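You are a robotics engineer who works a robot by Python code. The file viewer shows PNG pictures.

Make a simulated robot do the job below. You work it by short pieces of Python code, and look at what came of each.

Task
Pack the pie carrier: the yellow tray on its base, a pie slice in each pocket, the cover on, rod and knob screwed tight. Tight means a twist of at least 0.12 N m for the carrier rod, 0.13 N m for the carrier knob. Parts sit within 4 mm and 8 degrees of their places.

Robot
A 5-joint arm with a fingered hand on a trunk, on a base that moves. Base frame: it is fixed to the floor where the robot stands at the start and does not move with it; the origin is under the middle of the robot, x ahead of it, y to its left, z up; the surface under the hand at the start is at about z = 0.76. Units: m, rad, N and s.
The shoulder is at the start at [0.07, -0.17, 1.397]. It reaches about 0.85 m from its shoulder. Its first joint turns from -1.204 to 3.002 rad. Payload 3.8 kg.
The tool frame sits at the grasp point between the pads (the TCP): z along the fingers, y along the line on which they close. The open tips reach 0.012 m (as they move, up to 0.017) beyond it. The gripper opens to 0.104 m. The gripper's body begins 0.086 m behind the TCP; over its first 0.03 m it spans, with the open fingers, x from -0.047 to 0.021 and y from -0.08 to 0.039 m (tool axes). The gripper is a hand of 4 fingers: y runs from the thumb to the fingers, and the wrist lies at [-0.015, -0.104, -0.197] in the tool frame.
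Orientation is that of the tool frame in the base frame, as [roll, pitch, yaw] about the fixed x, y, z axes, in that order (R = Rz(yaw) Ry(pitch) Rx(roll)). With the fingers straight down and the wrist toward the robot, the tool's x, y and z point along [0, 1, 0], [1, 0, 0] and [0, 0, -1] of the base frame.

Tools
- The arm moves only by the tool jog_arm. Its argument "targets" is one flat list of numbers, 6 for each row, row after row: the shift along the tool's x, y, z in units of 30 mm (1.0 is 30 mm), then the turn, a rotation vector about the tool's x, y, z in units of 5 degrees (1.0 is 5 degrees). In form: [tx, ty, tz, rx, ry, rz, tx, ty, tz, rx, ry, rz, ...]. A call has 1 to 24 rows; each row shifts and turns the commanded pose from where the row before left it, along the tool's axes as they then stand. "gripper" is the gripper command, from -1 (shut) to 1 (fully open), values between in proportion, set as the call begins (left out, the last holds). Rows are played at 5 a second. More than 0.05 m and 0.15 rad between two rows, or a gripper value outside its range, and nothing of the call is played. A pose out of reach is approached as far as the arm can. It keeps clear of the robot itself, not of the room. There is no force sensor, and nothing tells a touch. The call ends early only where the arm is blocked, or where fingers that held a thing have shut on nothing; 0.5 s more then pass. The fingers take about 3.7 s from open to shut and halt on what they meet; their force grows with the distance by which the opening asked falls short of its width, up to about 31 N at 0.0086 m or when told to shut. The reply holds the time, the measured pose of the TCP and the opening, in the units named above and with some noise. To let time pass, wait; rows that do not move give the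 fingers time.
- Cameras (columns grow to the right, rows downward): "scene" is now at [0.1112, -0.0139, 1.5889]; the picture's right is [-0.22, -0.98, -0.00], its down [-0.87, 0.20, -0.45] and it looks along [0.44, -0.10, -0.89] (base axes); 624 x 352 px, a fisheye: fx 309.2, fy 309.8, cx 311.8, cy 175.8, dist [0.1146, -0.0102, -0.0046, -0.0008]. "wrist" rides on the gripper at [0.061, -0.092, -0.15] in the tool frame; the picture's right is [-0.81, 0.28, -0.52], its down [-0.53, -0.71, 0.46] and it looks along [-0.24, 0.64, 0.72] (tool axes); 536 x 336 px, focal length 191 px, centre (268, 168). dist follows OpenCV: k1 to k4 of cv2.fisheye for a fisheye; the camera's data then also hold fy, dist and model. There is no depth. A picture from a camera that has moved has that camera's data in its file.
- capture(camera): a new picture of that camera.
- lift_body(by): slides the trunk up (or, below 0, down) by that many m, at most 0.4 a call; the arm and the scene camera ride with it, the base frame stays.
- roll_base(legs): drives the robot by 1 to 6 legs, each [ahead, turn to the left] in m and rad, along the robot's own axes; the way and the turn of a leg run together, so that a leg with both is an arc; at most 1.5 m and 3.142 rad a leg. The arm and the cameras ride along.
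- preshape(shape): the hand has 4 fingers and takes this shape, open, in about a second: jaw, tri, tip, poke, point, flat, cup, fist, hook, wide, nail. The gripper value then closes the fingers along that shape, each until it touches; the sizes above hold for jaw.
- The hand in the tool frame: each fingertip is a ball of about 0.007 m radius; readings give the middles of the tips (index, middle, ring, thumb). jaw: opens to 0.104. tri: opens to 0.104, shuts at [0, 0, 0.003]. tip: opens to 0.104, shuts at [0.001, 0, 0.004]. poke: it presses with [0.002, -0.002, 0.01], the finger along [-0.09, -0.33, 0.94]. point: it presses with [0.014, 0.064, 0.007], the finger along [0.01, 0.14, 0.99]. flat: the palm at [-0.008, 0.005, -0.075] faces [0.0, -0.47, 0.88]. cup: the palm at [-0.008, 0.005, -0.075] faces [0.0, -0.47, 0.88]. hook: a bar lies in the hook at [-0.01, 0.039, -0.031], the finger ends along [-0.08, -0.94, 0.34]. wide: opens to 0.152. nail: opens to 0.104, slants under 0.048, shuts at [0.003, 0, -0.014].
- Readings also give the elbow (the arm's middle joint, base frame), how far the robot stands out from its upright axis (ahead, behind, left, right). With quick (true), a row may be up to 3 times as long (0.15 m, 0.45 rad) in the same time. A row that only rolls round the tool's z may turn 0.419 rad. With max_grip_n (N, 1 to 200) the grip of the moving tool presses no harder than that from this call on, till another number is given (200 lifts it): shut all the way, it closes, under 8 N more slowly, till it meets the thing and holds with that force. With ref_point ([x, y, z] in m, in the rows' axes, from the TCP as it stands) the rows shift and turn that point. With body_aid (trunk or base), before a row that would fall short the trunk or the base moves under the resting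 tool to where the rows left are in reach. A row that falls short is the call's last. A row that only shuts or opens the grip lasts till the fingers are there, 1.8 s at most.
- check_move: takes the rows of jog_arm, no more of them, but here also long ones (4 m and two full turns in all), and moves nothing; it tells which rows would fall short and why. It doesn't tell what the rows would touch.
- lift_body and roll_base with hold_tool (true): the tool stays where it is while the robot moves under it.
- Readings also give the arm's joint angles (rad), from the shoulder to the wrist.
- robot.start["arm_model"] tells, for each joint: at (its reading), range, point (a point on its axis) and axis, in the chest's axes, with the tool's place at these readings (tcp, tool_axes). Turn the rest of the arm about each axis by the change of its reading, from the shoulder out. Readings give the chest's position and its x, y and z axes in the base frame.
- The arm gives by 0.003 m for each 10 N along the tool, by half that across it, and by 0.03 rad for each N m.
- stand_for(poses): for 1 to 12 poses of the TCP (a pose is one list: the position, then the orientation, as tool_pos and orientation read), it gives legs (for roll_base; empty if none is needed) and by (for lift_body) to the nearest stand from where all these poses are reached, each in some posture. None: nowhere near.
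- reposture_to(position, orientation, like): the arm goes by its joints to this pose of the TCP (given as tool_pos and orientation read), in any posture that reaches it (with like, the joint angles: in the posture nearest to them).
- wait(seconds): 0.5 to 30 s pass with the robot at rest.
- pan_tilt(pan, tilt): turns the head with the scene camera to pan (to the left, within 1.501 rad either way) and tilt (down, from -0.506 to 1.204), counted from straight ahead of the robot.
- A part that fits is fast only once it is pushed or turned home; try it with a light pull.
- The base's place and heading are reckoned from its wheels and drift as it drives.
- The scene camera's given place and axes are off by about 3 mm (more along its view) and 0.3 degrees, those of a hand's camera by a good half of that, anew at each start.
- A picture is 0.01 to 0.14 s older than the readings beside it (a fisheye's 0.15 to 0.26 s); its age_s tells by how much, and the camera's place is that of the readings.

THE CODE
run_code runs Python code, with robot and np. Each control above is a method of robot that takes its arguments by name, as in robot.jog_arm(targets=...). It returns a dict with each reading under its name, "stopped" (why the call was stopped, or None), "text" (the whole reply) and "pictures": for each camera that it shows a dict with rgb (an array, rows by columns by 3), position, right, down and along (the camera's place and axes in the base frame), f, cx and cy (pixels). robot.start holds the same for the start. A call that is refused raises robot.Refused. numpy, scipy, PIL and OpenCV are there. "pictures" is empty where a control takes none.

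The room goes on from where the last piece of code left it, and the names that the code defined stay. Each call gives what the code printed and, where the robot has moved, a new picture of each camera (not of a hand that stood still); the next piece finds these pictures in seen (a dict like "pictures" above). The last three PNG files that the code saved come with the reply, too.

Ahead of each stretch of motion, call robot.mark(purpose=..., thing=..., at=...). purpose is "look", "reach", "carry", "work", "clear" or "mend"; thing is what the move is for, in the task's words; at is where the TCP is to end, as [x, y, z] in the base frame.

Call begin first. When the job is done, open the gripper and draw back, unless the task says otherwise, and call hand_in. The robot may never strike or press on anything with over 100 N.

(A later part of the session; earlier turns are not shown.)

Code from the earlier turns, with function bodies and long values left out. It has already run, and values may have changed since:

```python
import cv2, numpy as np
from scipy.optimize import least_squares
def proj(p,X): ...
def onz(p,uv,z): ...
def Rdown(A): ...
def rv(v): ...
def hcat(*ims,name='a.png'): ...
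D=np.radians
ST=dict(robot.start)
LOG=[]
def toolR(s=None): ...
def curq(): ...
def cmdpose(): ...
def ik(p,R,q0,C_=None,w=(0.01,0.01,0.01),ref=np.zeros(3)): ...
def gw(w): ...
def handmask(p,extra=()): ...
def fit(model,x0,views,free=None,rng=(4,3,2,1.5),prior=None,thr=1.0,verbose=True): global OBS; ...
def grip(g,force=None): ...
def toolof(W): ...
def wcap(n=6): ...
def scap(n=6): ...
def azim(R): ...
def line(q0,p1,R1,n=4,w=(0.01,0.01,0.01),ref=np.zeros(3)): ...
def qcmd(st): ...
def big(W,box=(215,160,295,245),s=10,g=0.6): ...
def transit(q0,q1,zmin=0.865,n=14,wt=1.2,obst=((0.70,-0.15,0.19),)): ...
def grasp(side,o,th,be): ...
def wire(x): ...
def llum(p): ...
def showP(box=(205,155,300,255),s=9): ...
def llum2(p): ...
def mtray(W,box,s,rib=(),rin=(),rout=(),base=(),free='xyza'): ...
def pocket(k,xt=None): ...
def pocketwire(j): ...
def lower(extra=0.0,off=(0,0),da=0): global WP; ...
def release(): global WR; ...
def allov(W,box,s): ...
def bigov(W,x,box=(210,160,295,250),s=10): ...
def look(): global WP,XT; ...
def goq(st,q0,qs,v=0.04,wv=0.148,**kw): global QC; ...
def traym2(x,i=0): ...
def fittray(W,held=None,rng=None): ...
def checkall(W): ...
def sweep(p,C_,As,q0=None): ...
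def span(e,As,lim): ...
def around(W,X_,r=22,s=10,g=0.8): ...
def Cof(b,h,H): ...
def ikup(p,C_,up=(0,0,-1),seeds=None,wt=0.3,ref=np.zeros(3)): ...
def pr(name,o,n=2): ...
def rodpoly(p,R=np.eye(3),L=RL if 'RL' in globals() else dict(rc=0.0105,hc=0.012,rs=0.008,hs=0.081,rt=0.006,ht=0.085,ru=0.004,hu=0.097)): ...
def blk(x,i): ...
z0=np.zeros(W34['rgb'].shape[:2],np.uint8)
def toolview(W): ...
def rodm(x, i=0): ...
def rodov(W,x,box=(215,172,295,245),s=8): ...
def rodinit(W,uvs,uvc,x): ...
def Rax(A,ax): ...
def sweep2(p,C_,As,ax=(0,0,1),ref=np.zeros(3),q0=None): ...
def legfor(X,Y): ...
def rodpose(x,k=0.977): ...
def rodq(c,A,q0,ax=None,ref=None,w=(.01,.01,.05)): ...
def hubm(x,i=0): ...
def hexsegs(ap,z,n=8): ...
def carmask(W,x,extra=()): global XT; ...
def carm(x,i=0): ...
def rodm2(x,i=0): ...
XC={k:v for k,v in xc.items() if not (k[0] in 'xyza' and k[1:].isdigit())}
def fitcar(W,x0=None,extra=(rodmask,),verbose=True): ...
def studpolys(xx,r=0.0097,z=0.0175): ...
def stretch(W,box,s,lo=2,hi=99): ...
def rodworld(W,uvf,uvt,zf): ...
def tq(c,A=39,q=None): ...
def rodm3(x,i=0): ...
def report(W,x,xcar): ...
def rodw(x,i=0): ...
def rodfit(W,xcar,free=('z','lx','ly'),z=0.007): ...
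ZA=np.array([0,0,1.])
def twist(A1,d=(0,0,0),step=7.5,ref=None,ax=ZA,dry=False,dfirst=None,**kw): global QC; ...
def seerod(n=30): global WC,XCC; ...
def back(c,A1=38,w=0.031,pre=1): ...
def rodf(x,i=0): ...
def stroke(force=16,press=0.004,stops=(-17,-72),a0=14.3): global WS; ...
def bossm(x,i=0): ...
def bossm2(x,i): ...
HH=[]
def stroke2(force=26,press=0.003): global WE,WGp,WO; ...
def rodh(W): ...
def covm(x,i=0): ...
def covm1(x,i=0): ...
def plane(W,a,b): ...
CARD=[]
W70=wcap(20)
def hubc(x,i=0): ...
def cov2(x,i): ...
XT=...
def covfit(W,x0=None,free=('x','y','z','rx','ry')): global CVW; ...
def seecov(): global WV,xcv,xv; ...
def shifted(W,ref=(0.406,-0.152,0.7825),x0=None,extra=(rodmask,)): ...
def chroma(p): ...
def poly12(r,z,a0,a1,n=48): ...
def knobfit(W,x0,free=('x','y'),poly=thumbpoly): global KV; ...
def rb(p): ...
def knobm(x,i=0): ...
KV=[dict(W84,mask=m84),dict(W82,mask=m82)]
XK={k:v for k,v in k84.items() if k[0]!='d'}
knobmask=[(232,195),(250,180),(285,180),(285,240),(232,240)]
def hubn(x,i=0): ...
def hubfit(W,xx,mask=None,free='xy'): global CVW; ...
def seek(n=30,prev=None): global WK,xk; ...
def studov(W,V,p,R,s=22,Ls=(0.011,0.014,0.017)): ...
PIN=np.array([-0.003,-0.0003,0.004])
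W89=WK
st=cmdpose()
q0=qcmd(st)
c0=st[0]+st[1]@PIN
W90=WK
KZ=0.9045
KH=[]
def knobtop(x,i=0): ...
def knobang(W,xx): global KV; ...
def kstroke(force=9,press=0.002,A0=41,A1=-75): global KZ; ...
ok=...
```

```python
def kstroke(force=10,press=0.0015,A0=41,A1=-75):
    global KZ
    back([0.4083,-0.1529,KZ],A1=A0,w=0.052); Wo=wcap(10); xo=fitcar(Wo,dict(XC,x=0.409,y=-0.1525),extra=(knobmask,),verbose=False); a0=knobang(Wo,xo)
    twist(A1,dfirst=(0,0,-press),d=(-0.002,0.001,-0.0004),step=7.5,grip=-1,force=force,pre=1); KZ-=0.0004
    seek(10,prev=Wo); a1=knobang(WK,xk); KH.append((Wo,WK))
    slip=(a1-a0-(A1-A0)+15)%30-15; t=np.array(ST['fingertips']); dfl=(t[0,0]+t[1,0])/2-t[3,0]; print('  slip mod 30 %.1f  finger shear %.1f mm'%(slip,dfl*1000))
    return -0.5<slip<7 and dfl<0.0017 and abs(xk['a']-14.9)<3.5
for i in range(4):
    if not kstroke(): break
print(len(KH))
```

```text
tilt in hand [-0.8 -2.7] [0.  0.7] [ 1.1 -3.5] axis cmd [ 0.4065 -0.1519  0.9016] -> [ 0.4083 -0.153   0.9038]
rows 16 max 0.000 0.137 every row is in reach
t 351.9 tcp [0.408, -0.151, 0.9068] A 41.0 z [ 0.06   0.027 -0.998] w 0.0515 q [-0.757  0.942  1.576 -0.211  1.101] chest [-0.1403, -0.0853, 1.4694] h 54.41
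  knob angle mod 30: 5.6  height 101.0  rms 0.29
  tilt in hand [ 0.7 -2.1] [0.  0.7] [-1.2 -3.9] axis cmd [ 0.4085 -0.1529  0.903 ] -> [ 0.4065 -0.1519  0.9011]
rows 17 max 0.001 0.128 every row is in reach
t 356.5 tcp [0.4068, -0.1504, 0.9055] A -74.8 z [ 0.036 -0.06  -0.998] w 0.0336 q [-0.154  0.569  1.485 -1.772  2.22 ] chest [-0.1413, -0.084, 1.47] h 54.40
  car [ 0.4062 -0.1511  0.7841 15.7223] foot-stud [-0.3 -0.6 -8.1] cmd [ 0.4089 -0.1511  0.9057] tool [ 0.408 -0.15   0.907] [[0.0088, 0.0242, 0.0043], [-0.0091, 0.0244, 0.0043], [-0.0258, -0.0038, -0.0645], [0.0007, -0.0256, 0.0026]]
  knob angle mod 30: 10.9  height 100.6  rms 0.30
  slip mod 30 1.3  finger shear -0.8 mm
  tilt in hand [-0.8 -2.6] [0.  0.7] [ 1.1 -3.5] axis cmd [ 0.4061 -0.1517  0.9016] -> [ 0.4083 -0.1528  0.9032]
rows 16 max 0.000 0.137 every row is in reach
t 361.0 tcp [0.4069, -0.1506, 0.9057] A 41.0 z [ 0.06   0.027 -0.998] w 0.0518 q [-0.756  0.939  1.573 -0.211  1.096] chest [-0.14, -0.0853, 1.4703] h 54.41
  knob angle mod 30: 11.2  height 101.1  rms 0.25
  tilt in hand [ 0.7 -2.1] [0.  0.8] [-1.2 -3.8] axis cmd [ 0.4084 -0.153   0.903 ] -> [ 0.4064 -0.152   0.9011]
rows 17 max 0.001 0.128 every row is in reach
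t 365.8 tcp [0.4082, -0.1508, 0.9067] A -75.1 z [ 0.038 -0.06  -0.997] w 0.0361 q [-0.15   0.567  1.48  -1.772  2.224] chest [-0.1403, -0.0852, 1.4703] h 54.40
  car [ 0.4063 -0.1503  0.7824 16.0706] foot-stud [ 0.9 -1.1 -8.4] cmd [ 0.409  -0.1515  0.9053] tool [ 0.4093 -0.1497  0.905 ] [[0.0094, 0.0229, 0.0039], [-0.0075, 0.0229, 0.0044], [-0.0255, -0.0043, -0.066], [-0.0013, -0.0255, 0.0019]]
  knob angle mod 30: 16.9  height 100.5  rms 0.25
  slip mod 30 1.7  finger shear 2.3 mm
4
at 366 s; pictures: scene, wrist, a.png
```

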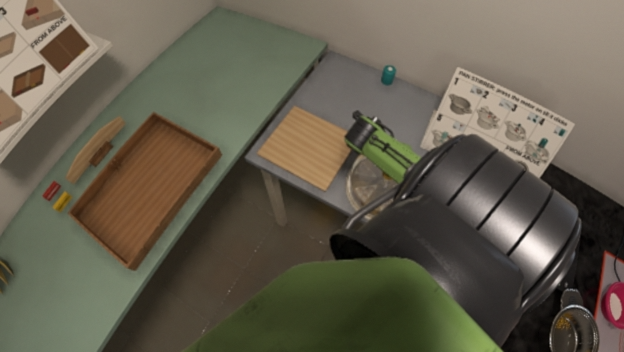

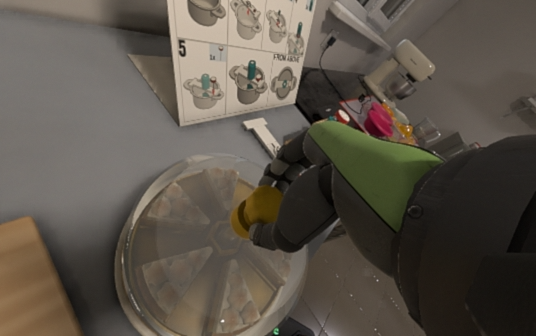

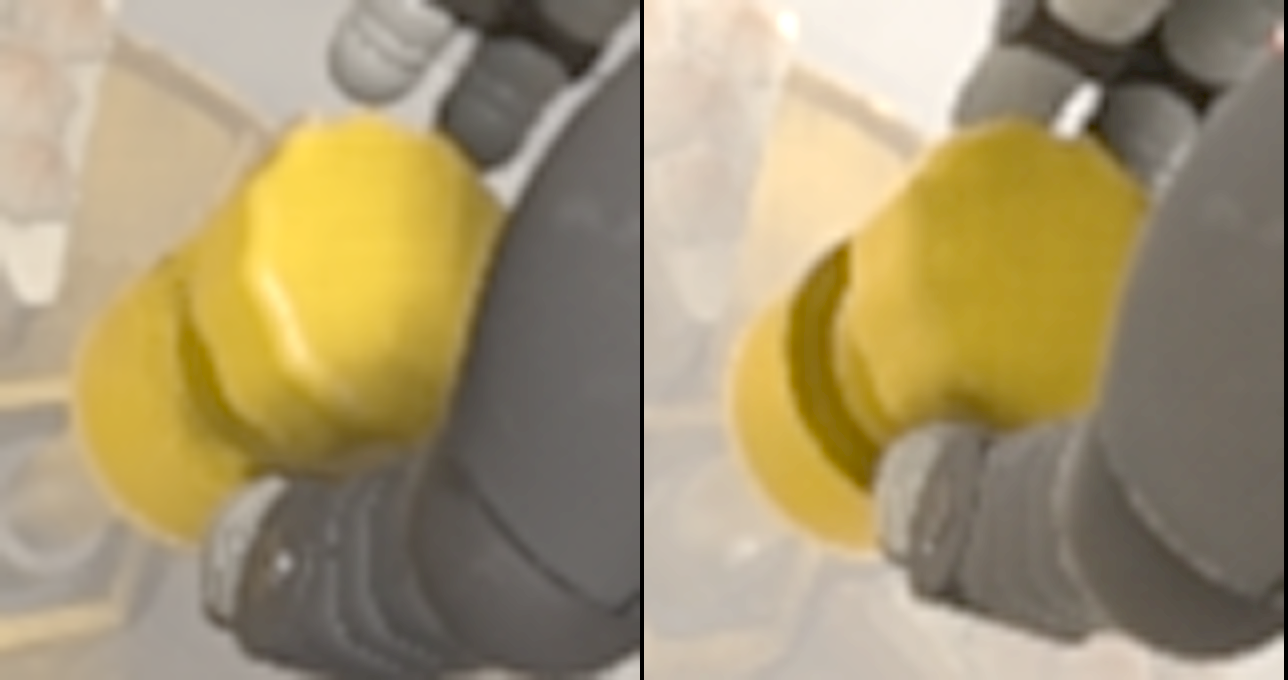

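```python
TW=KH[1][1]
def thumbshift(W):
    def g(W_): a=np.log(W_['rgb'].astype(np.float32)[...,2]+8); return cv2.resize(a[212:256,238:286],None,fx=8,fy=8,interpolation=cv2.INTER_CUBIC)
    t=g(TW)[(225-212)*8:(243-212)*8,(251-238)*8:(268-238)*8]; r=cv2.matchTemplate(g(W),t,cv2.TM_CCOEFF_NORMED); _,v,_,l=cv2.minMaxLoc(r)
    return np.array([l[0]/8-13,l[1]/8-13]),round(v,2)
print([thumbshift(k[1]) for k in KH],thumbshift(W89),thumbshift(W90))
def kstroke(force=10,press=0.0015,A0=41,A1=-75):
    global KZ
    back([0.4083,-0.1529,KZ],A1=A0,w=0.052); Wo=wcap(10); xo=fitcar(Wo,dict(XC,x=0.409,y=-0.1525),extra=(knobmask,),verbose=False); a0=knobang(Wo,xo)
    twist(A1,dfirst=(0,0,-press),d=(-0.002,0.001,-0.0004),step=7.5,grip=-1,force=force,pre=1); KZ-=0.0004
    seek(10,prev=Wo); a1=knobang(WK,xk); KH.append((Wo,WK)); ts=thumbshift(WK)
    slip=(a1-a0-(A1-A0)+15)%30-15; t=np.array(ST['fingertips']); dfl=(t[0,0]+t[1,0])/2-t[3,0]; print('  slip mod 30 %.1f  finger shear %.1f mm'%(slip,dfl*1000),'thumb px',ts)
    return -1<slip<7 and dfl<0.003 and ts[0][0]<1.6 and abs(xk['a']-15.2)<3.5
for i in range(4):
    if not kstroke(): break
print(len(KH))
```

```text
[(array([0.25, 0.25]), 0.97), (array([0., 0.]), 1.0), (array([ 0.125, -0.875]), 0.97), (array([0.5 , 0.25]), 0.96)] (array([ 0.875, -1.5  ]), 0.97) (array([-0.875, -1.625]), 0.98)
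  tilt in hand [-0.8 -2.5] [0.  0.8] [ 1.1 -3.6] axis cmd [ 0.4062 -0.1522  0.9012] -> [ 0.4083 -0.1529  0.9029]
rows 16 max 0.000 0.137 every row is in reach
t 370.2 tcp [0.4079, -0.1504, 0.9064] A 41.1 z [ 0.064  0.024 -0.998] w 0.0517 q [-0.752  0.937  1.576 -0.216  1.091] chest [-0.14, -0.0854, 1.4703] h 54.41
  knob angle mod 30: 13.4  height 100.3  rms 0.25
  tilt in hand [ 0.7 -2.2] [0.  0.9] [-1.2 -3.8] axis cmd [ 0.4081 -0.1531  0.9025] -> [ 0.4061 -0.1521  0.9006]
rows 17 max 0.001 0.128 every row is in reach
t 375.0 tcp [0.4096, -0.1524, 0.9058] A -75.2 z [ 0.037 -0.06  -0.998] w 0.034 q [-0.15   0.569  1.48  -1.772  2.224] chest [-0.1401, -0.084, 1.4697] h 54.40
  car [ 0.4061 -0.1516  0.784  15.5694] foot-stud [ 0.4 -1.7 -8.6] cmd [ 0.4092 -0.151   0.905 ] tool [ 0.4086 -0.1516  0.9065] [[0.009, 0.0227, 0.0037], [-0.0087, 0.0233, 0.0037], [-0.0256, -0.0039, -0.0657], [-0.0012, -0.0271, 0.0024]]
  knob angle mod 30: 27.0  height 99.9  rms 0.34
  slip mod 30 9.6  finger shear 1.3 mm thumb px (array([0.75, 0.75]), 0.96)
5
at 375 s; pictures: scene, wrist, a.png
```

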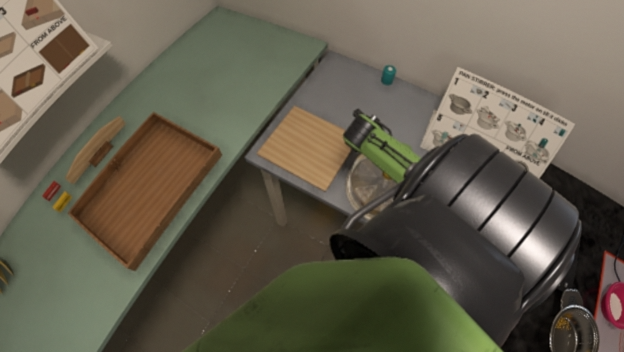

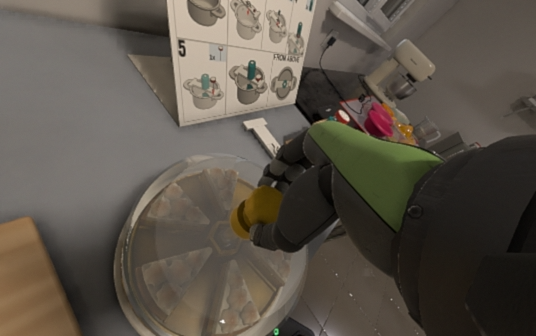

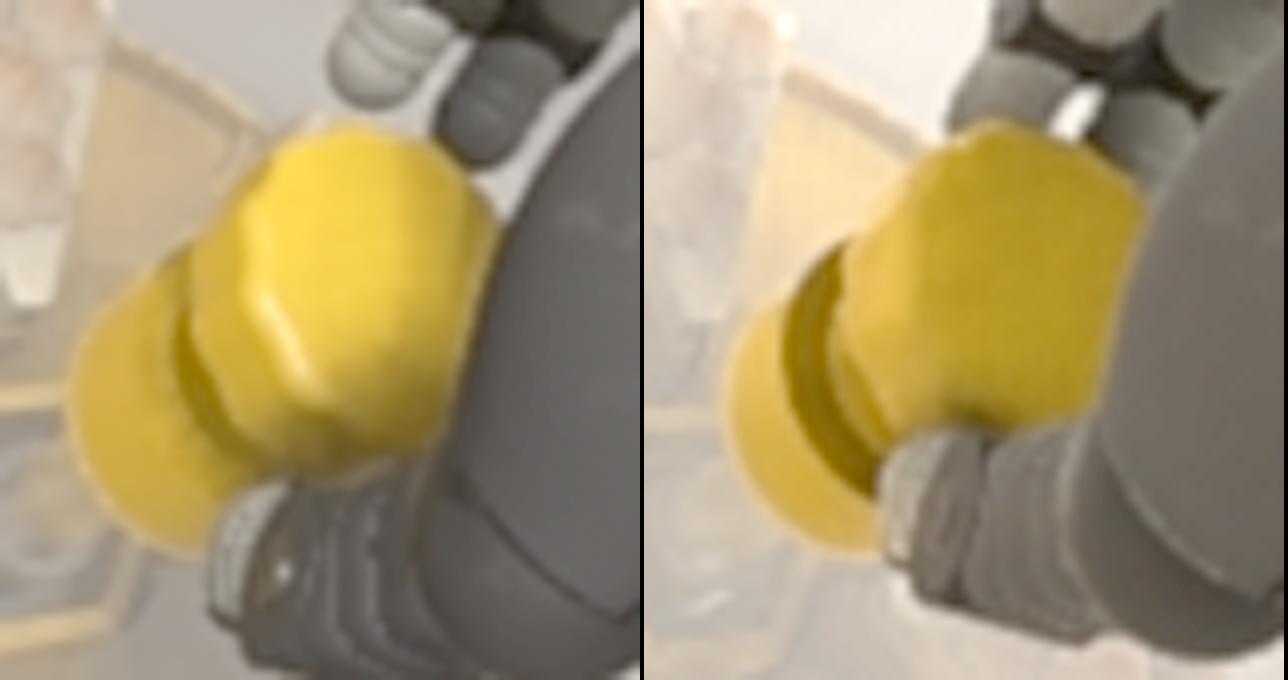

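```python
import io,contextlib
def kstroke(force=10,press=0.0015,A0=41,A1=-75):
    global KZ
    buf=io.StringIO()
    with contextlib.redirect_stdout(buf):
        back([0.4083,-0.1529,KZ],A1=A0,w=0.052); Wo=wcap(10); xo=fitcar(Wo,dict(XC,x=0.409,y=-0.1525),extra=(knobmask,),verbose=False); a0=knobang(Wo,xo)
        twist(A1,dfirst=(0,0,-press),d=(-0.002,0.001,-0.0004),step=7.5,grip=-1,force=force,pre=1); KZ-=0.0004
        seek(10,prev=Wo); a1=knobang(WK,xk); KH.append((Wo,WK)); ts=thumbshift(WK)
    out=buf.getvalue(); print('\n'.join(l for l in out.split('\n') if l.startswith(('  knob','  car','STOP'))))
    slip=(a1-a0-(A1-A0)+15)%30-15; t=np.array(ST['fingertips']); dfl=(t[0,0]+t[1,0])/2-t[3,0]; print('stroke',len(KH)+1,'slip mod 30 %.1f  finger shear %.1f mm'%(slip,dfl*1000),'thumb px',ts,'A %.2f'%np.degrees(azim(toolof(WK)[1])))
    return 'STOP' not in out and dfl<0.0032 and ts[0][0]<1.6 and abs(xk['a']-15.2)<3.5
for i in range(3):
    if not kstroke(): break
```

```text
knob angle mod 30: 26.2  height 99.8  rms 0.24
  car [ 0.4065 -0.1507  0.7827 15.25  ] foot-stud [ 0.2 -1.2 -8.9] cmd [ 0.4089 -0.1509  0.9048] tool [ 0.4088 -0.1503  0.9049] [[0.0087, 0.0237, 0.0038], [-0.0087, 0.0246, 0.0042], [-0.0252, -0.0041, -0.0658], [0.0, -0.0254, 0.0016]]
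  knob angle mod 30: 2.2  height 99.3  rms 0.26
stroke 7 slip mod 30 1.9  finger shear 0.0 mm thumb px (array([0.125, 0.25 ]), 0.98) A -74.99
  knob angle mod 30: 29.5  height 99.2  rms 0.21
  car [ 0.4077 -0.1525  0.7829 14.7977] foot-stud [-0.3 -1.3 -8.7] cmd [ 0.4091 -0.1516  0.9046] tool [ 0.4093 -0.1522  0.9053] [[0.0086, 0.0232, 0.0036], [-0.0093, 0.0241, 0.0038], [-0.0247, -0.004, -0.0657], [0.0011, -0.026, 0.0031]]
  knob angle mod 30: 2.6  height 99.0  rms 0.25
stroke 8 slip mod 30 -0.9  finger shear -1.4 mm thumb px (array([-0.625, -1.   ]), 0.97) A -75.11
  knob angle mod 30: 3.8  height 99.2  rms 0.28
  car [ 0.4063 -0.1523  0.7835 15.8321] foot-stud [ 0.5 -1.2 -8.7] cmd [ 0.4093 -0.1512  0.9047] tool [ 0.4088 -0.1518  0.9059] [[0.0092, 0.0227, 0.0039], [-0.0091, 0.0237, 0.0054], [-0.0249, -0.0037, -0.0664], [-0.0002, -0.0258, 0.0034]]
  knob angle mod 30: 8.9  height 98.6  rms 0.33
stroke 9 slip mod 30 1.1  finger shear 0.2 mm thumb px (array([-0.125, -0.5  ]), 0.98) A -74.97
at 403 s; pictures: scene, wrist, a.png
```

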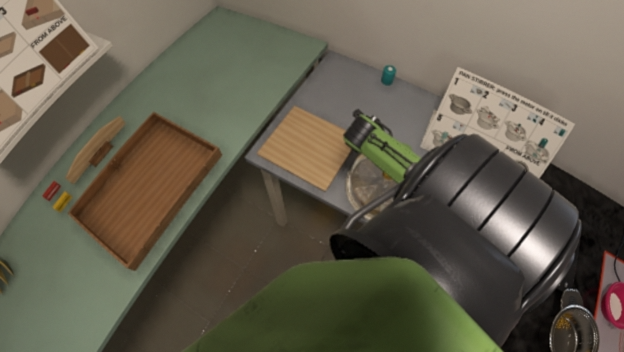

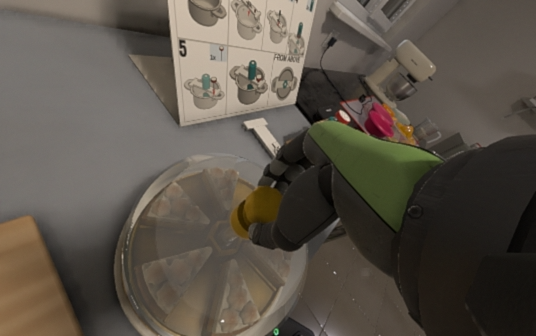

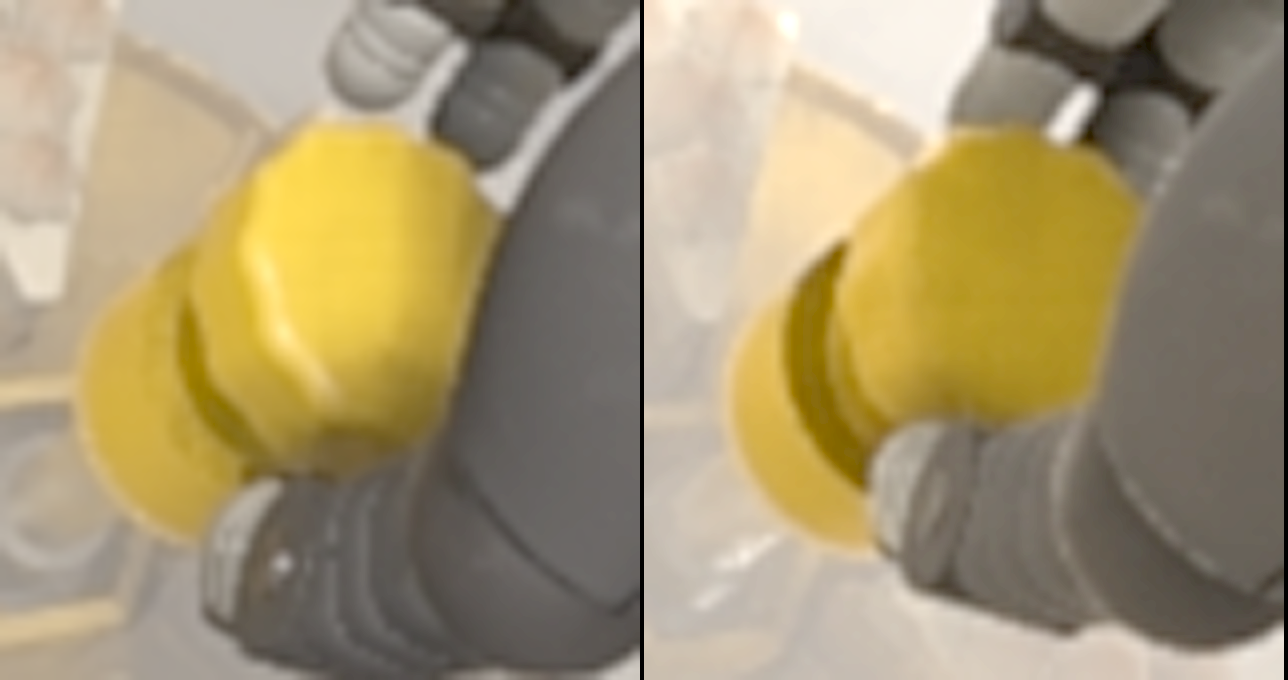

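```python
for i in range(3):
    if not kstroke(force=11,press=0.0025): break
```

```text
knob angle mod 30: 8.1  height 98.4  rms 0.29
  car [ 0.4051 -0.1514  0.783  15.5095] foot-stud [ -0.   -1.1 -10. ] cmd [ 0.4089 -0.1511  0.9021] tool [ 0.4071 -0.1508  0.9041] [[0.0089, 0.0228, 0.0041], [-0.009, 0.0247, 0.0036], [-0.0249, -0.0042, -0.0653], [-0.0001, -0.0259, 0.0028]]
  knob angle mod 30: 10.7  height 98.5  rms 0.28
stroke 10 slip mod 30 -1.4  finger shear 0.1 mm thumb px (array([-0.25, -0.5 ]), 0.98) A -75.29
  knob angle mod 30: 8.8  height 98.5  rms 0.32
  car [ 0.406  -0.1496  0.7827 14.7494] foot-stud [-0.3 -1.4 -9.6] cmd [ 0.4092 -0.1515  0.9027] tool [ 0.4079 -0.1494  0.9041] [[0.0086, 0.0228, 0.0047], [-0.0089, 0.0229, 0.0046], [-0.025, -0.0043, -0.0663], [-0.0009, -0.0258, 0.0035]]
  knob angle mod 30: 14.7  height 98.1  rms 0.27
stroke 11 slip mod 30 1.9  finger shear 0.8 mm thumb px (array([-0.25 , -0.625]), 0.98) A -74.93
  knob angle mod 30: 12.0  height 98.0  rms 0.24
  car [ 0.4063 -0.1516  0.7827 15.7356] foot-stud [  0.7  -0.9 -12.1] cmd [ 0.4092 -0.1514  0.901 ] tool [ 0.4091 -0.1509  0.9017] [[0.009, 0.0225, 0.0037], [-0.0088, 0.0245, 0.0031], [-0.0246, -0.0052, -0.0652], [-0.0011, -0.0263, 0.0029]]
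  knob angle mod 30: 23.7  height 97.4  rms 0.28
stroke 12 slip mod 30 7.7  finger shear 1.2 mm thumb px (array([ 0.625, -0.125]), 0.97) A -75.33
at 431 s; pictures: scene, wrist, a.png
```

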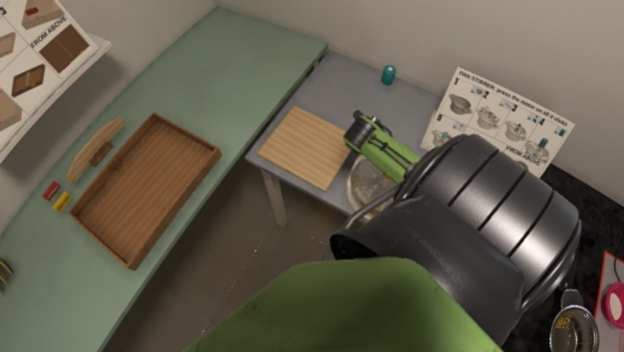

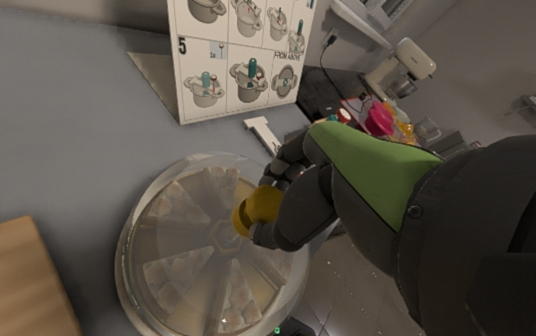

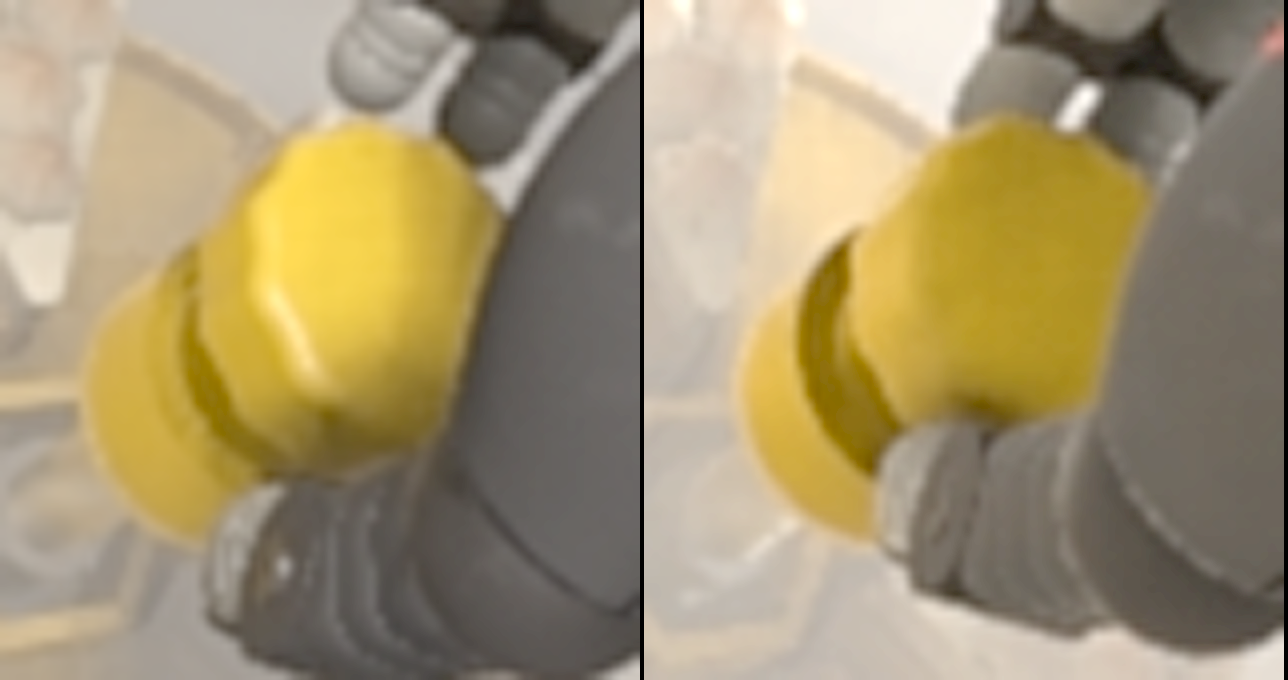

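```python
for i in range(2):
    if not kstroke(force=13,press=0.003): break
```

```text
knob angle mod 30: 23.7  height 97.7  rms 0.24
  car [ 0.4065 -0.1512  0.7827 15.97  ] foot-stud [  0.6  -0.9 -10.8] cmd [ 0.4089 -0.1509  0.9012] tool [ 0.4093 -0.1505  0.9029] [[0.0091, 0.0234, 0.0044], [-0.0096, 0.0239, 0.0034], [-0.025, -0.0042, -0.0651], [-0.0006, -0.0258, 0.0025]]
  knob angle mod 30: 1.9  height 97.2  rms 0.23
stroke 13 slip mod 30 4.2  finger shear 0.4 mm thumb px (array([ 1.125, -0.375]), 0.96) A -75.11
  knob angle mod 30: 29.3  height 97.3  rms 0.22
  car [ 0.4051 -0.1511  0.7825 16.0346] foot-stud [  0.4  -0.7 -10.9] cmd [ 0.4094 -0.1512  0.9005] tool [ 0.4076 -0.1503  0.9027] [[0.0102, 0.0224, 0.0044], [-0.0089, 0.0236, 0.0029], [-0.025, -0.004, -0.0655], [-0.0046, -0.0253, 0.0024]]
  knob angle mod 30: 15.7  height 96.9  rms 0.26
stroke 14 slip mod 30 12.4  finger shear 5.2 mm thumb px (array([3.25 , 0.625]), 0.92) A -74.40
at 449 s; pictures: scene, wrist, a.png
```

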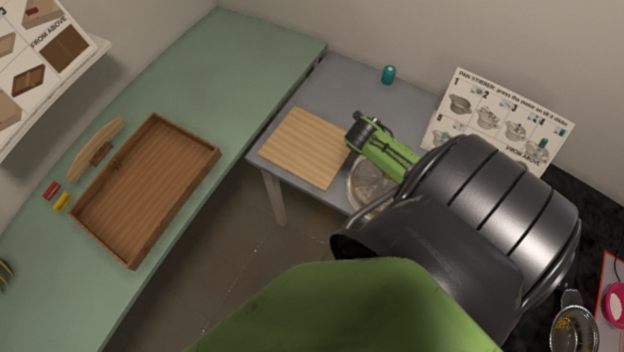

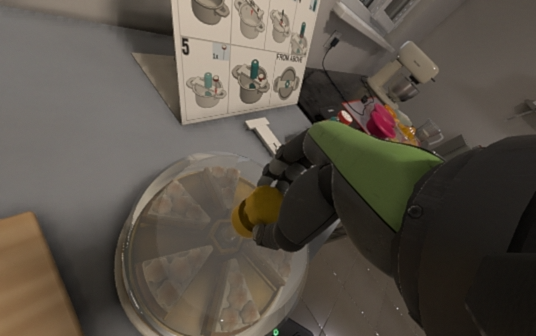

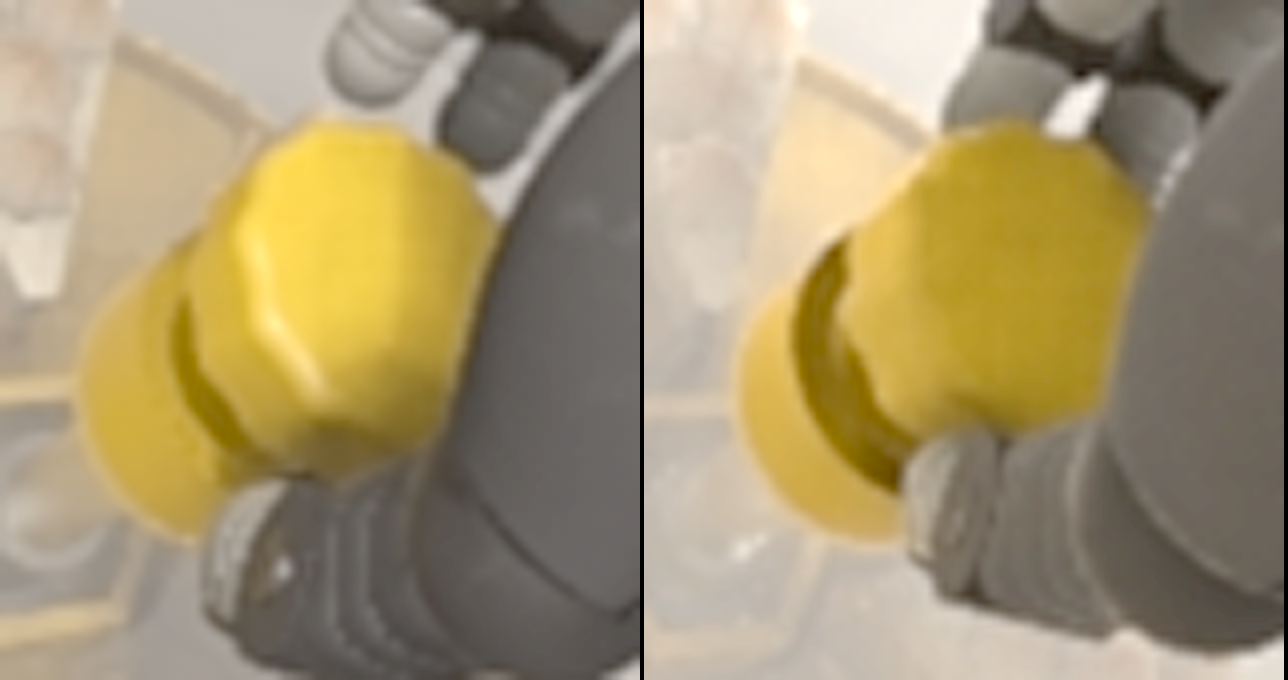

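```python
st=cmdpose(); print('cmd A',np.degrees(azim(st[1])),'read',np.degrees(azim(toolR())),'cam',np.degrees(azim(toolof(WK)[1])),'q-qcmd',curq()-qcmd(st))
ends=[L for L in LOG if L.get('time_s',0)>335 and abs(L['orientation'][2]-D(15))<0.05]
print(np.array([L['joint angles'] for L in ends])); print([round(np.degrees(L['orientation'][2])-90,2) for L in ends])
W91=wcap(20)
def relrot(Wa,Wb):
    ga,gb=[cv2.cvtColor(np.clip(W['rgb'],0,255).astype(np.uint8),cv2.COLOR_RGB2GRAY) for W in (Wa,Wb)]; gb=np.clip(gb*(ga.mean()/gb.mean()),0,255).astype(np.uint8)
    m=(1-cv2.dilate(handmask(Wa,[[(225,175),(290,175),(290,255),(225,255)]]),np.ones((9,9),np.uint8)))*255
    p=cv2.goodFeaturesToTrack(ga,250,0.01,6,mask=m); q,ok,_=cv2.calcOpticalFlowPyrLK(ga,gb,p,None,winSize=(13,13)); p,q=p[ok[:,0]==1,0],q[ok[:,0]==1,0]
    c=np.array(Wa['position']); X=[]; keep=[]
    for i,uv in enumerate(p):
        Y=onz(Wa,uv,0.79); d=(Y-c)/np.linalg.norm(Y-c)
        n=np.cross(np.array(CARD[-1])-CARD[0],[-0.27,-0.96,0]); t=(np.array(CARD[0])-c)@n/(d@n); Z=c+t*d
        if 175<uv[0]<318 and uv[1]<120 and Z[2]>0.76: Y=Z
        if (Y-c)@Wa['along']>0 and np.linalg.norm(Y-c)<2: X.append(Y); keep.append(i)
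    X=np.array(X); q=q[keep]
    s=least_squares(lambda v:(proj(Wa,(X-c-v[3:])@rv(v[:3])+c)-q).ravel(),np.zeros(6),loss='soft_l1',f_scale=0.2)
    return np.round(np.degrees(s.x[:3]),2),np.round(s.x[3:]*1000,1)
for k in KH[-7:-1]: print(relrot(k[1],W91))
print('rod, loaded vs let go',relrot(W70,HH[-1][2]))
```

```text
cmd A -74.97770114405647 read -74.3066602879609 cam -74.39678410856784 q-qcmd [-0.0066  0.0011  0.018  -0.009  -0.007 ]
[[-0.152  0.571  0.     1.485  0.    -1.775  2.222]
 [-0.148  0.567  0.     1.478  0.    -1.772  2.22 ]
 [-0.154  0.569  0.     1.485  0.    -1.772  2.22 ]
 [-0.15   0.567  0.     1.48   0.    -1.772  2.224]
 [-0.15   0.569  0.     1.48   0.    -1.772  2.224]
 [-0.15   0.569  0.     1.48   0.    -1.772  2.22 ]
 [-0.152  0.567  0.     1.482  0.    -1.77   2.224]
 [-0.152  0.569  0.     1.48   0.    -1.768  2.222]
 [-0.152  0.567  0.     1.478  0.    -1.766  2.229]
 [-0.152  0.567  0.     1.478  0.    -1.765  2.222]
 [-0.147  0.564  0.     1.468  0.    -1.761  2.227]
 [-0.147  0.565  0.     1.47   0.    -1.765  2.222]
 [-0.154  0.567  0.     1.478  0.    -1.758  2.215]]
[np.float64(-74.82), np.float64(-74.82), np.float64(-74.76), np.float64(-74.99), np.float64(-75.1), np.float64(-74.87), np.float64(-74.99), np.float64(-74.87), np.float64(-75.05), np.float64(-74.87), np.float64(-75.16), np.float64(-75.16), np.float64(-74.24)]
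(array([0.14, 0.3 , 0.73]), array([ 0.1,  0.3, -2.4]))
(array([0.14, 0.26, 0.62]), array([-0.6,  0.3, -2.2]))
(array([0.05, 0.38, 0.9 ]), array([-0.2,  0.8, -0.8]))
(array([0.08, 0.25, 0.31]), array([ 1. ,  0.7, -0.9]))
(array([-0.04,  0.19,  0.97]), array([-1.6,  0.8,  0.6]))
(array([0.13, 0.05, 0.94]), array([-2. ,  0.1, -0.2]))
rod, loaded vs let go (array([ 0.34, -0.03,  0.59]), array([-3.3,  3.9,  0.8]))
at 449 s; pictures: scene, wrist
```

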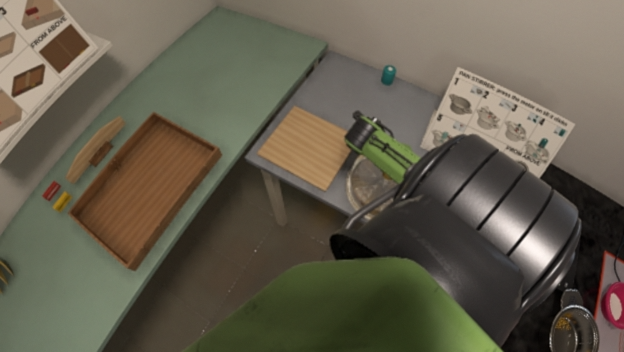

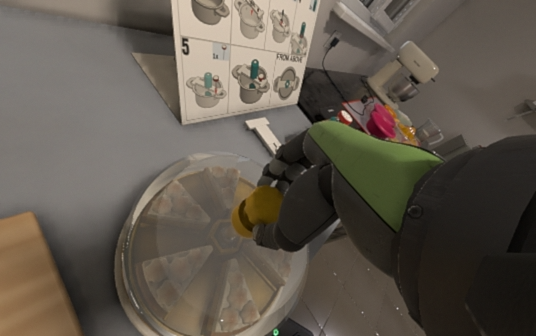

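```python
robot.mark(purpose='clear',thing='carrier knob',at=[0.33,-0.22,1.0])
grip(gw(0.06))
W92=wcap(20); print('loaded vs let go',relrot(W92,W91)); x92=fitcar(W92,dict(XC,x=0.406,y=-0.151),extra=(knobmask,),verbose=False); knobang(W92,x92)
st=cmdpose(); q0=qcmd(st)
qs=line(q0,st[0]+[0,0,0.045],st[1],2)
q1=ik(np.array([0.35,-0.23,1.0]),Rdown(D(-45)),qs[-1])[0]
qs+=transit(qs[-1],q1,0.95,obst=())
goq(st,q0,qs,v=0.03,dry=True)
goq(st,q0,qs,v=0.03,grip=1.0)
W93=wcap(30); S93=scap(20)
hcat(big(W93,(0,60,330,336),4),name='a.png'); hcat(big(S93,(230,20,560,260),4),name='b.png')
```

```text
t 451.5 tcp [0.4081, -0.1516, 0.9025] A -75.1 z [ 0.034 -0.057 -0.998] w 0.0585 q [-0.147  0.565  1.464 -1.756  2.222] chest [-0.1403, -0.0849, 1.4695] h 54.41
[[0.0089, 0.0359, 0.004], [-0.0089, 0.0369, 0.004], [-0.0253, -0.0076, -0.0554], [-0.0015, -0.0371, 0.0025]]
loaded vs let go (array([-0.03,  0.01,  0.76]), array([-2.1,  1.2,  1.6]))
  knob angle mod 30: 17.4  height 96.6  rms 0.24
  line end err mm [-0.  0. -0.] deg [-2.6 -1.6  0.5]
  z 0.915..1.000 maxtilt 10 elbow zmin 1.18
    [ 0.41  -0.151  0.915] A -75 tilt 5 [-0.16  0.58  1.51 -1.8   2.22]
    [ 0.409 -0.151  0.943] A -75 tilt 7 [-0.18  0.61  1.61 -1.9   2.23]
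    [ 0.398 -0.169  0.955] A -67 tilt 8 [-0.32  0.67  1.76 -1.85  2.22]
    [ 0.385 -0.188  0.966] A -60 tilt 9 [-0.48  0.74  1.89 -1.78  2.23]
    [ 0.37  -0.207  0.98 ] A -52 tilt 10 [-0.66  0.83  2.02 -1.69  2.29]
    [ 0.355 -0.225  0.995] A -45 tilt 10 [-0.85  0.97  2.12 -1.61  2.4 ]
    [ 0.35 -0.23  1.  ] A -43 tilt 10 [-0.92  1.01  2.15 -1.59  2.44]
rows 7 max 0.028 0.140 every row is in reach
  z 0.915..1.000 maxtilt 10 elbow zmin 1.18
rows 7 max 0.028 0.140 every row is in reach
t 453.4 tcp [0.3505, -0.2302, 0.9999] A -42.9 z [ 0.161 -0.045 -0.986] w 0.1039 q [-0.922  1.014  2.145 -1.58   2.449] chest [-0.1402, -0.0846, 1.4695] h 54.41
at 453 s; pictures: scene, wrist, a.png, b.png
```

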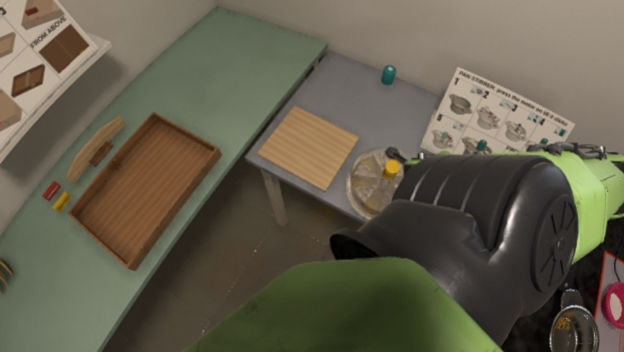

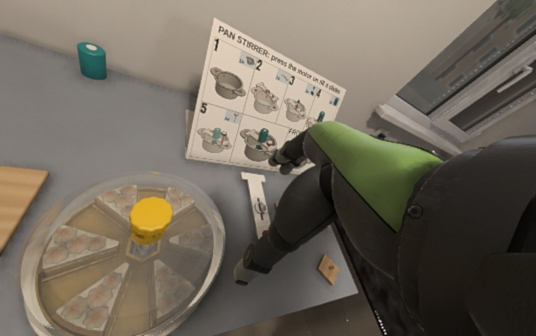

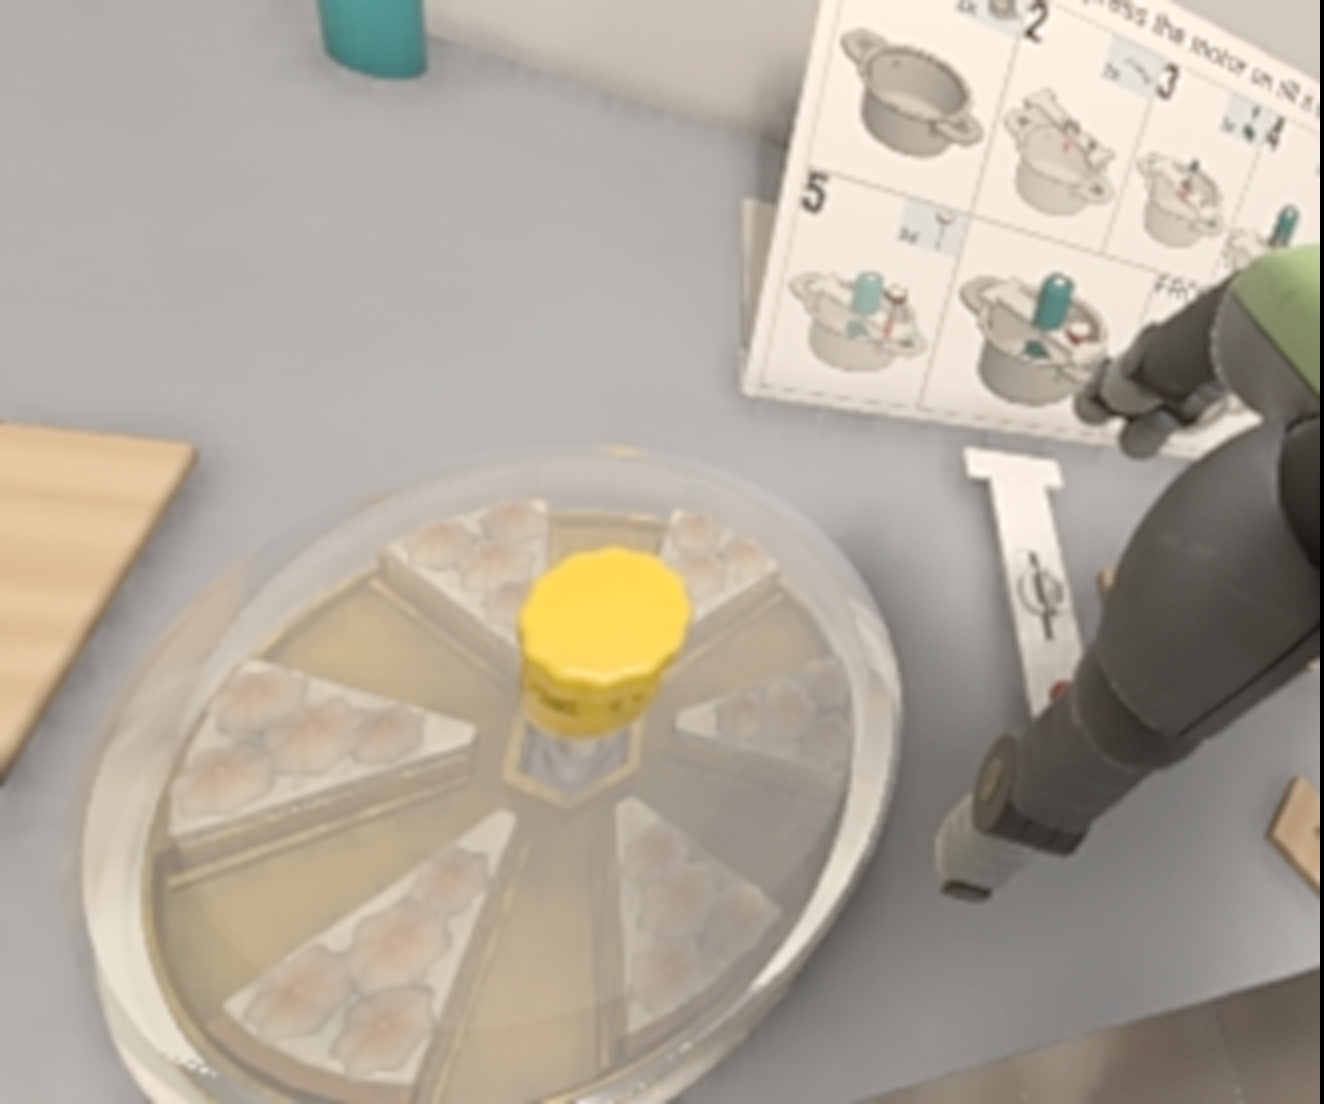

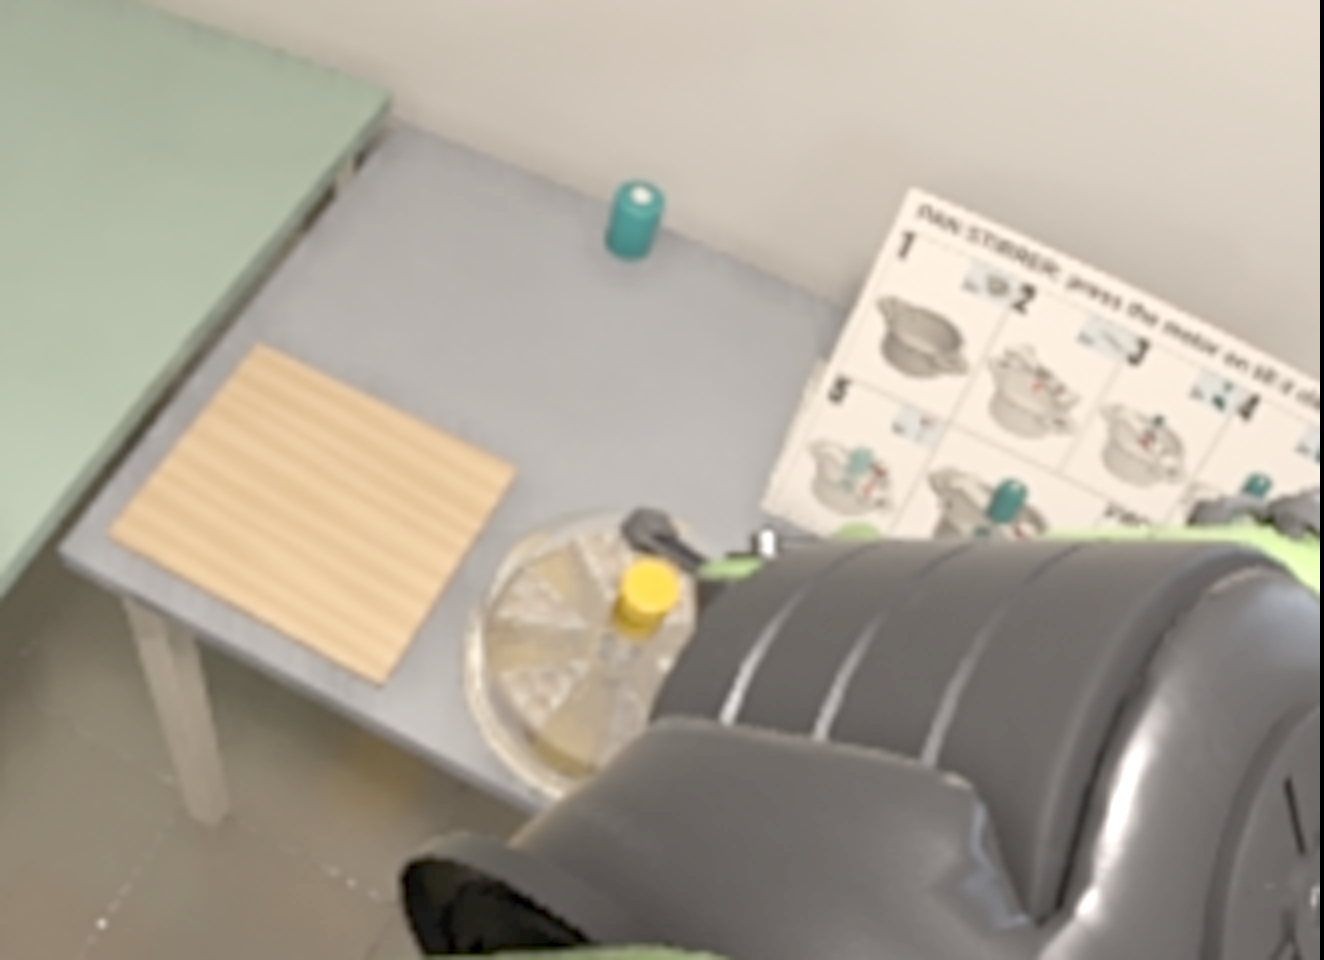

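```python
x93=fitcar(W93,dict(XC,x=0.407,y=-0.153),extra=([(128,195),(175,195),(175,246),(128,246)],)); XT=dict(XT,**{k:x93[k] for k in 'xyz'},a=14.5)
checkall(W93)
print('block',onz(W93,(329,269),0.767),'card corner',onz(W93,(186,158.5),0.76))
hcat(allov(W93,(15,165,235,336),6),name='a.png')
```

```text
x=0.4070(0.0001)  y=-0.1508(0.0001)  z=0.7824(0.0002)  a=14.6207(0.8867)
  n/rms [(43, 0.32), (45, 0.37), (21, 0.22), (24, 0.2)]
x=0.3547(0.0001)  y=-0.0957(0.0001)  a=-45.8874(0.2472)
   -> 2 [-0.0016  0.0014  0.    ] -0.4
x=0.4811(0.0002)  y=-0.1320(0.0002)  a=-162.9343(0.5118)
   -> 0 [-0.0022  0.0004  0.    ] 2.6
x=0.4628(0.0003)  y=-0.2039(0.0003)  a=137.7803(0.9398)
   -> 5 [-0.0027 -0.0026  0.    ] 3.3
x=0.4268(0.0001)  y=-0.0786(0.0001)  a=-106.3047(0.2719)
   -> 1 [-0.0006 -0.0002  0.    ] -0.8
x=0.3345(0.0001)  y=-0.1712(0.0001)  a=14.3926(0.2460)
   -> 3 [-0.001  -0.0016  0.    ] -0.1
x=0.3885(0.0002)  y=-0.2228(0.0002)  a=74.8728(0.3327)
   -> 4 [-0.0001 -0.0014  0.    ] 0.4
block [ 0.234  -0.5119  0.767 ] card corner [ 0.5971 -0.2643  0.76  ]
at 453 s; pictures: a.png
```

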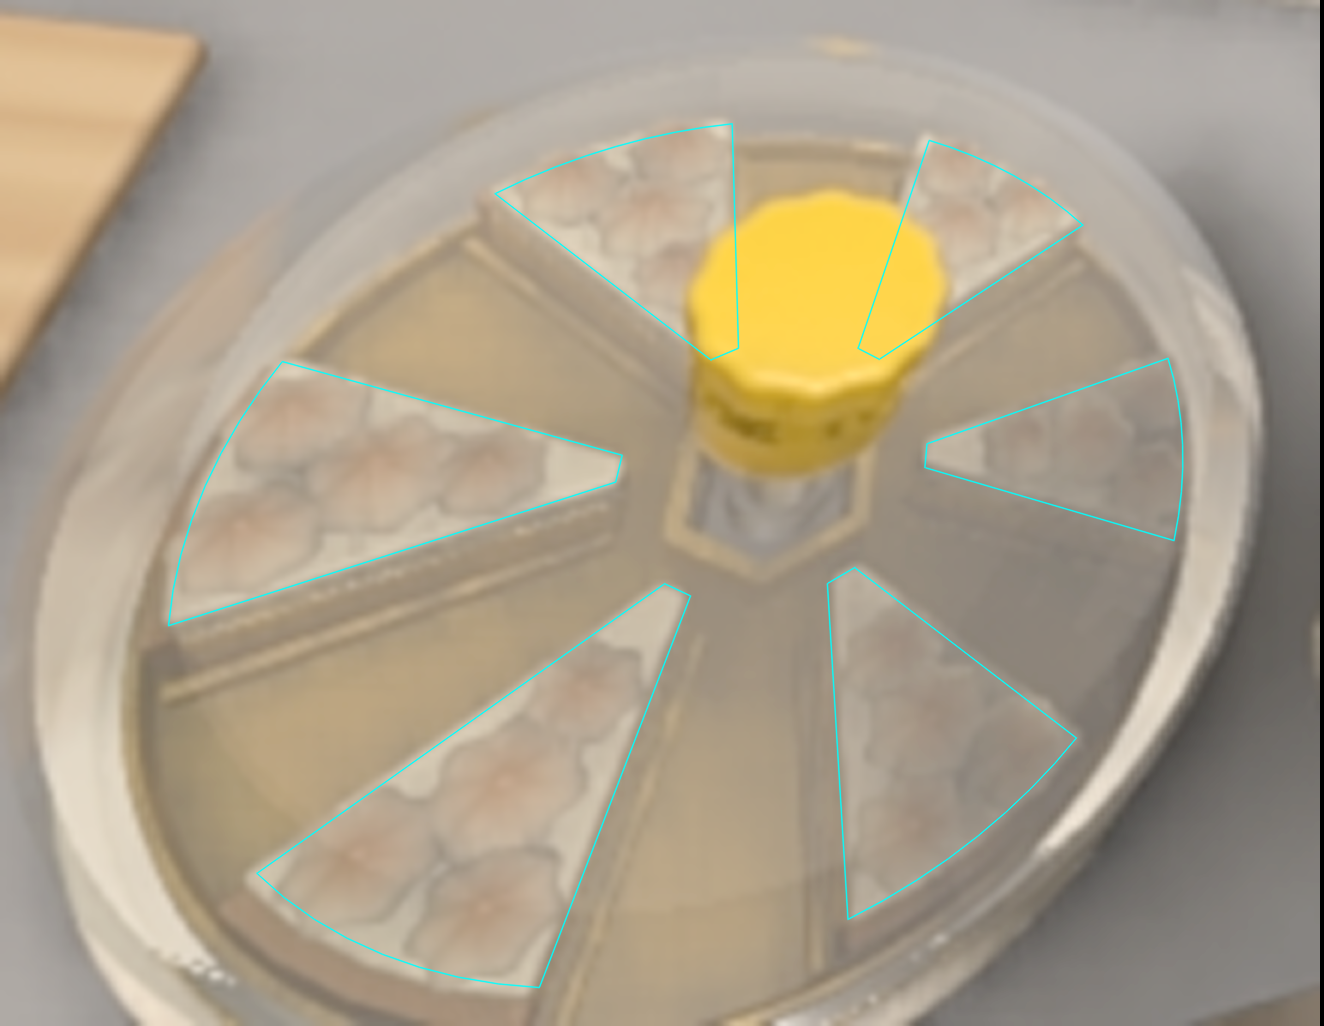

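Request:
hand_in()

```text
Handed in.
```

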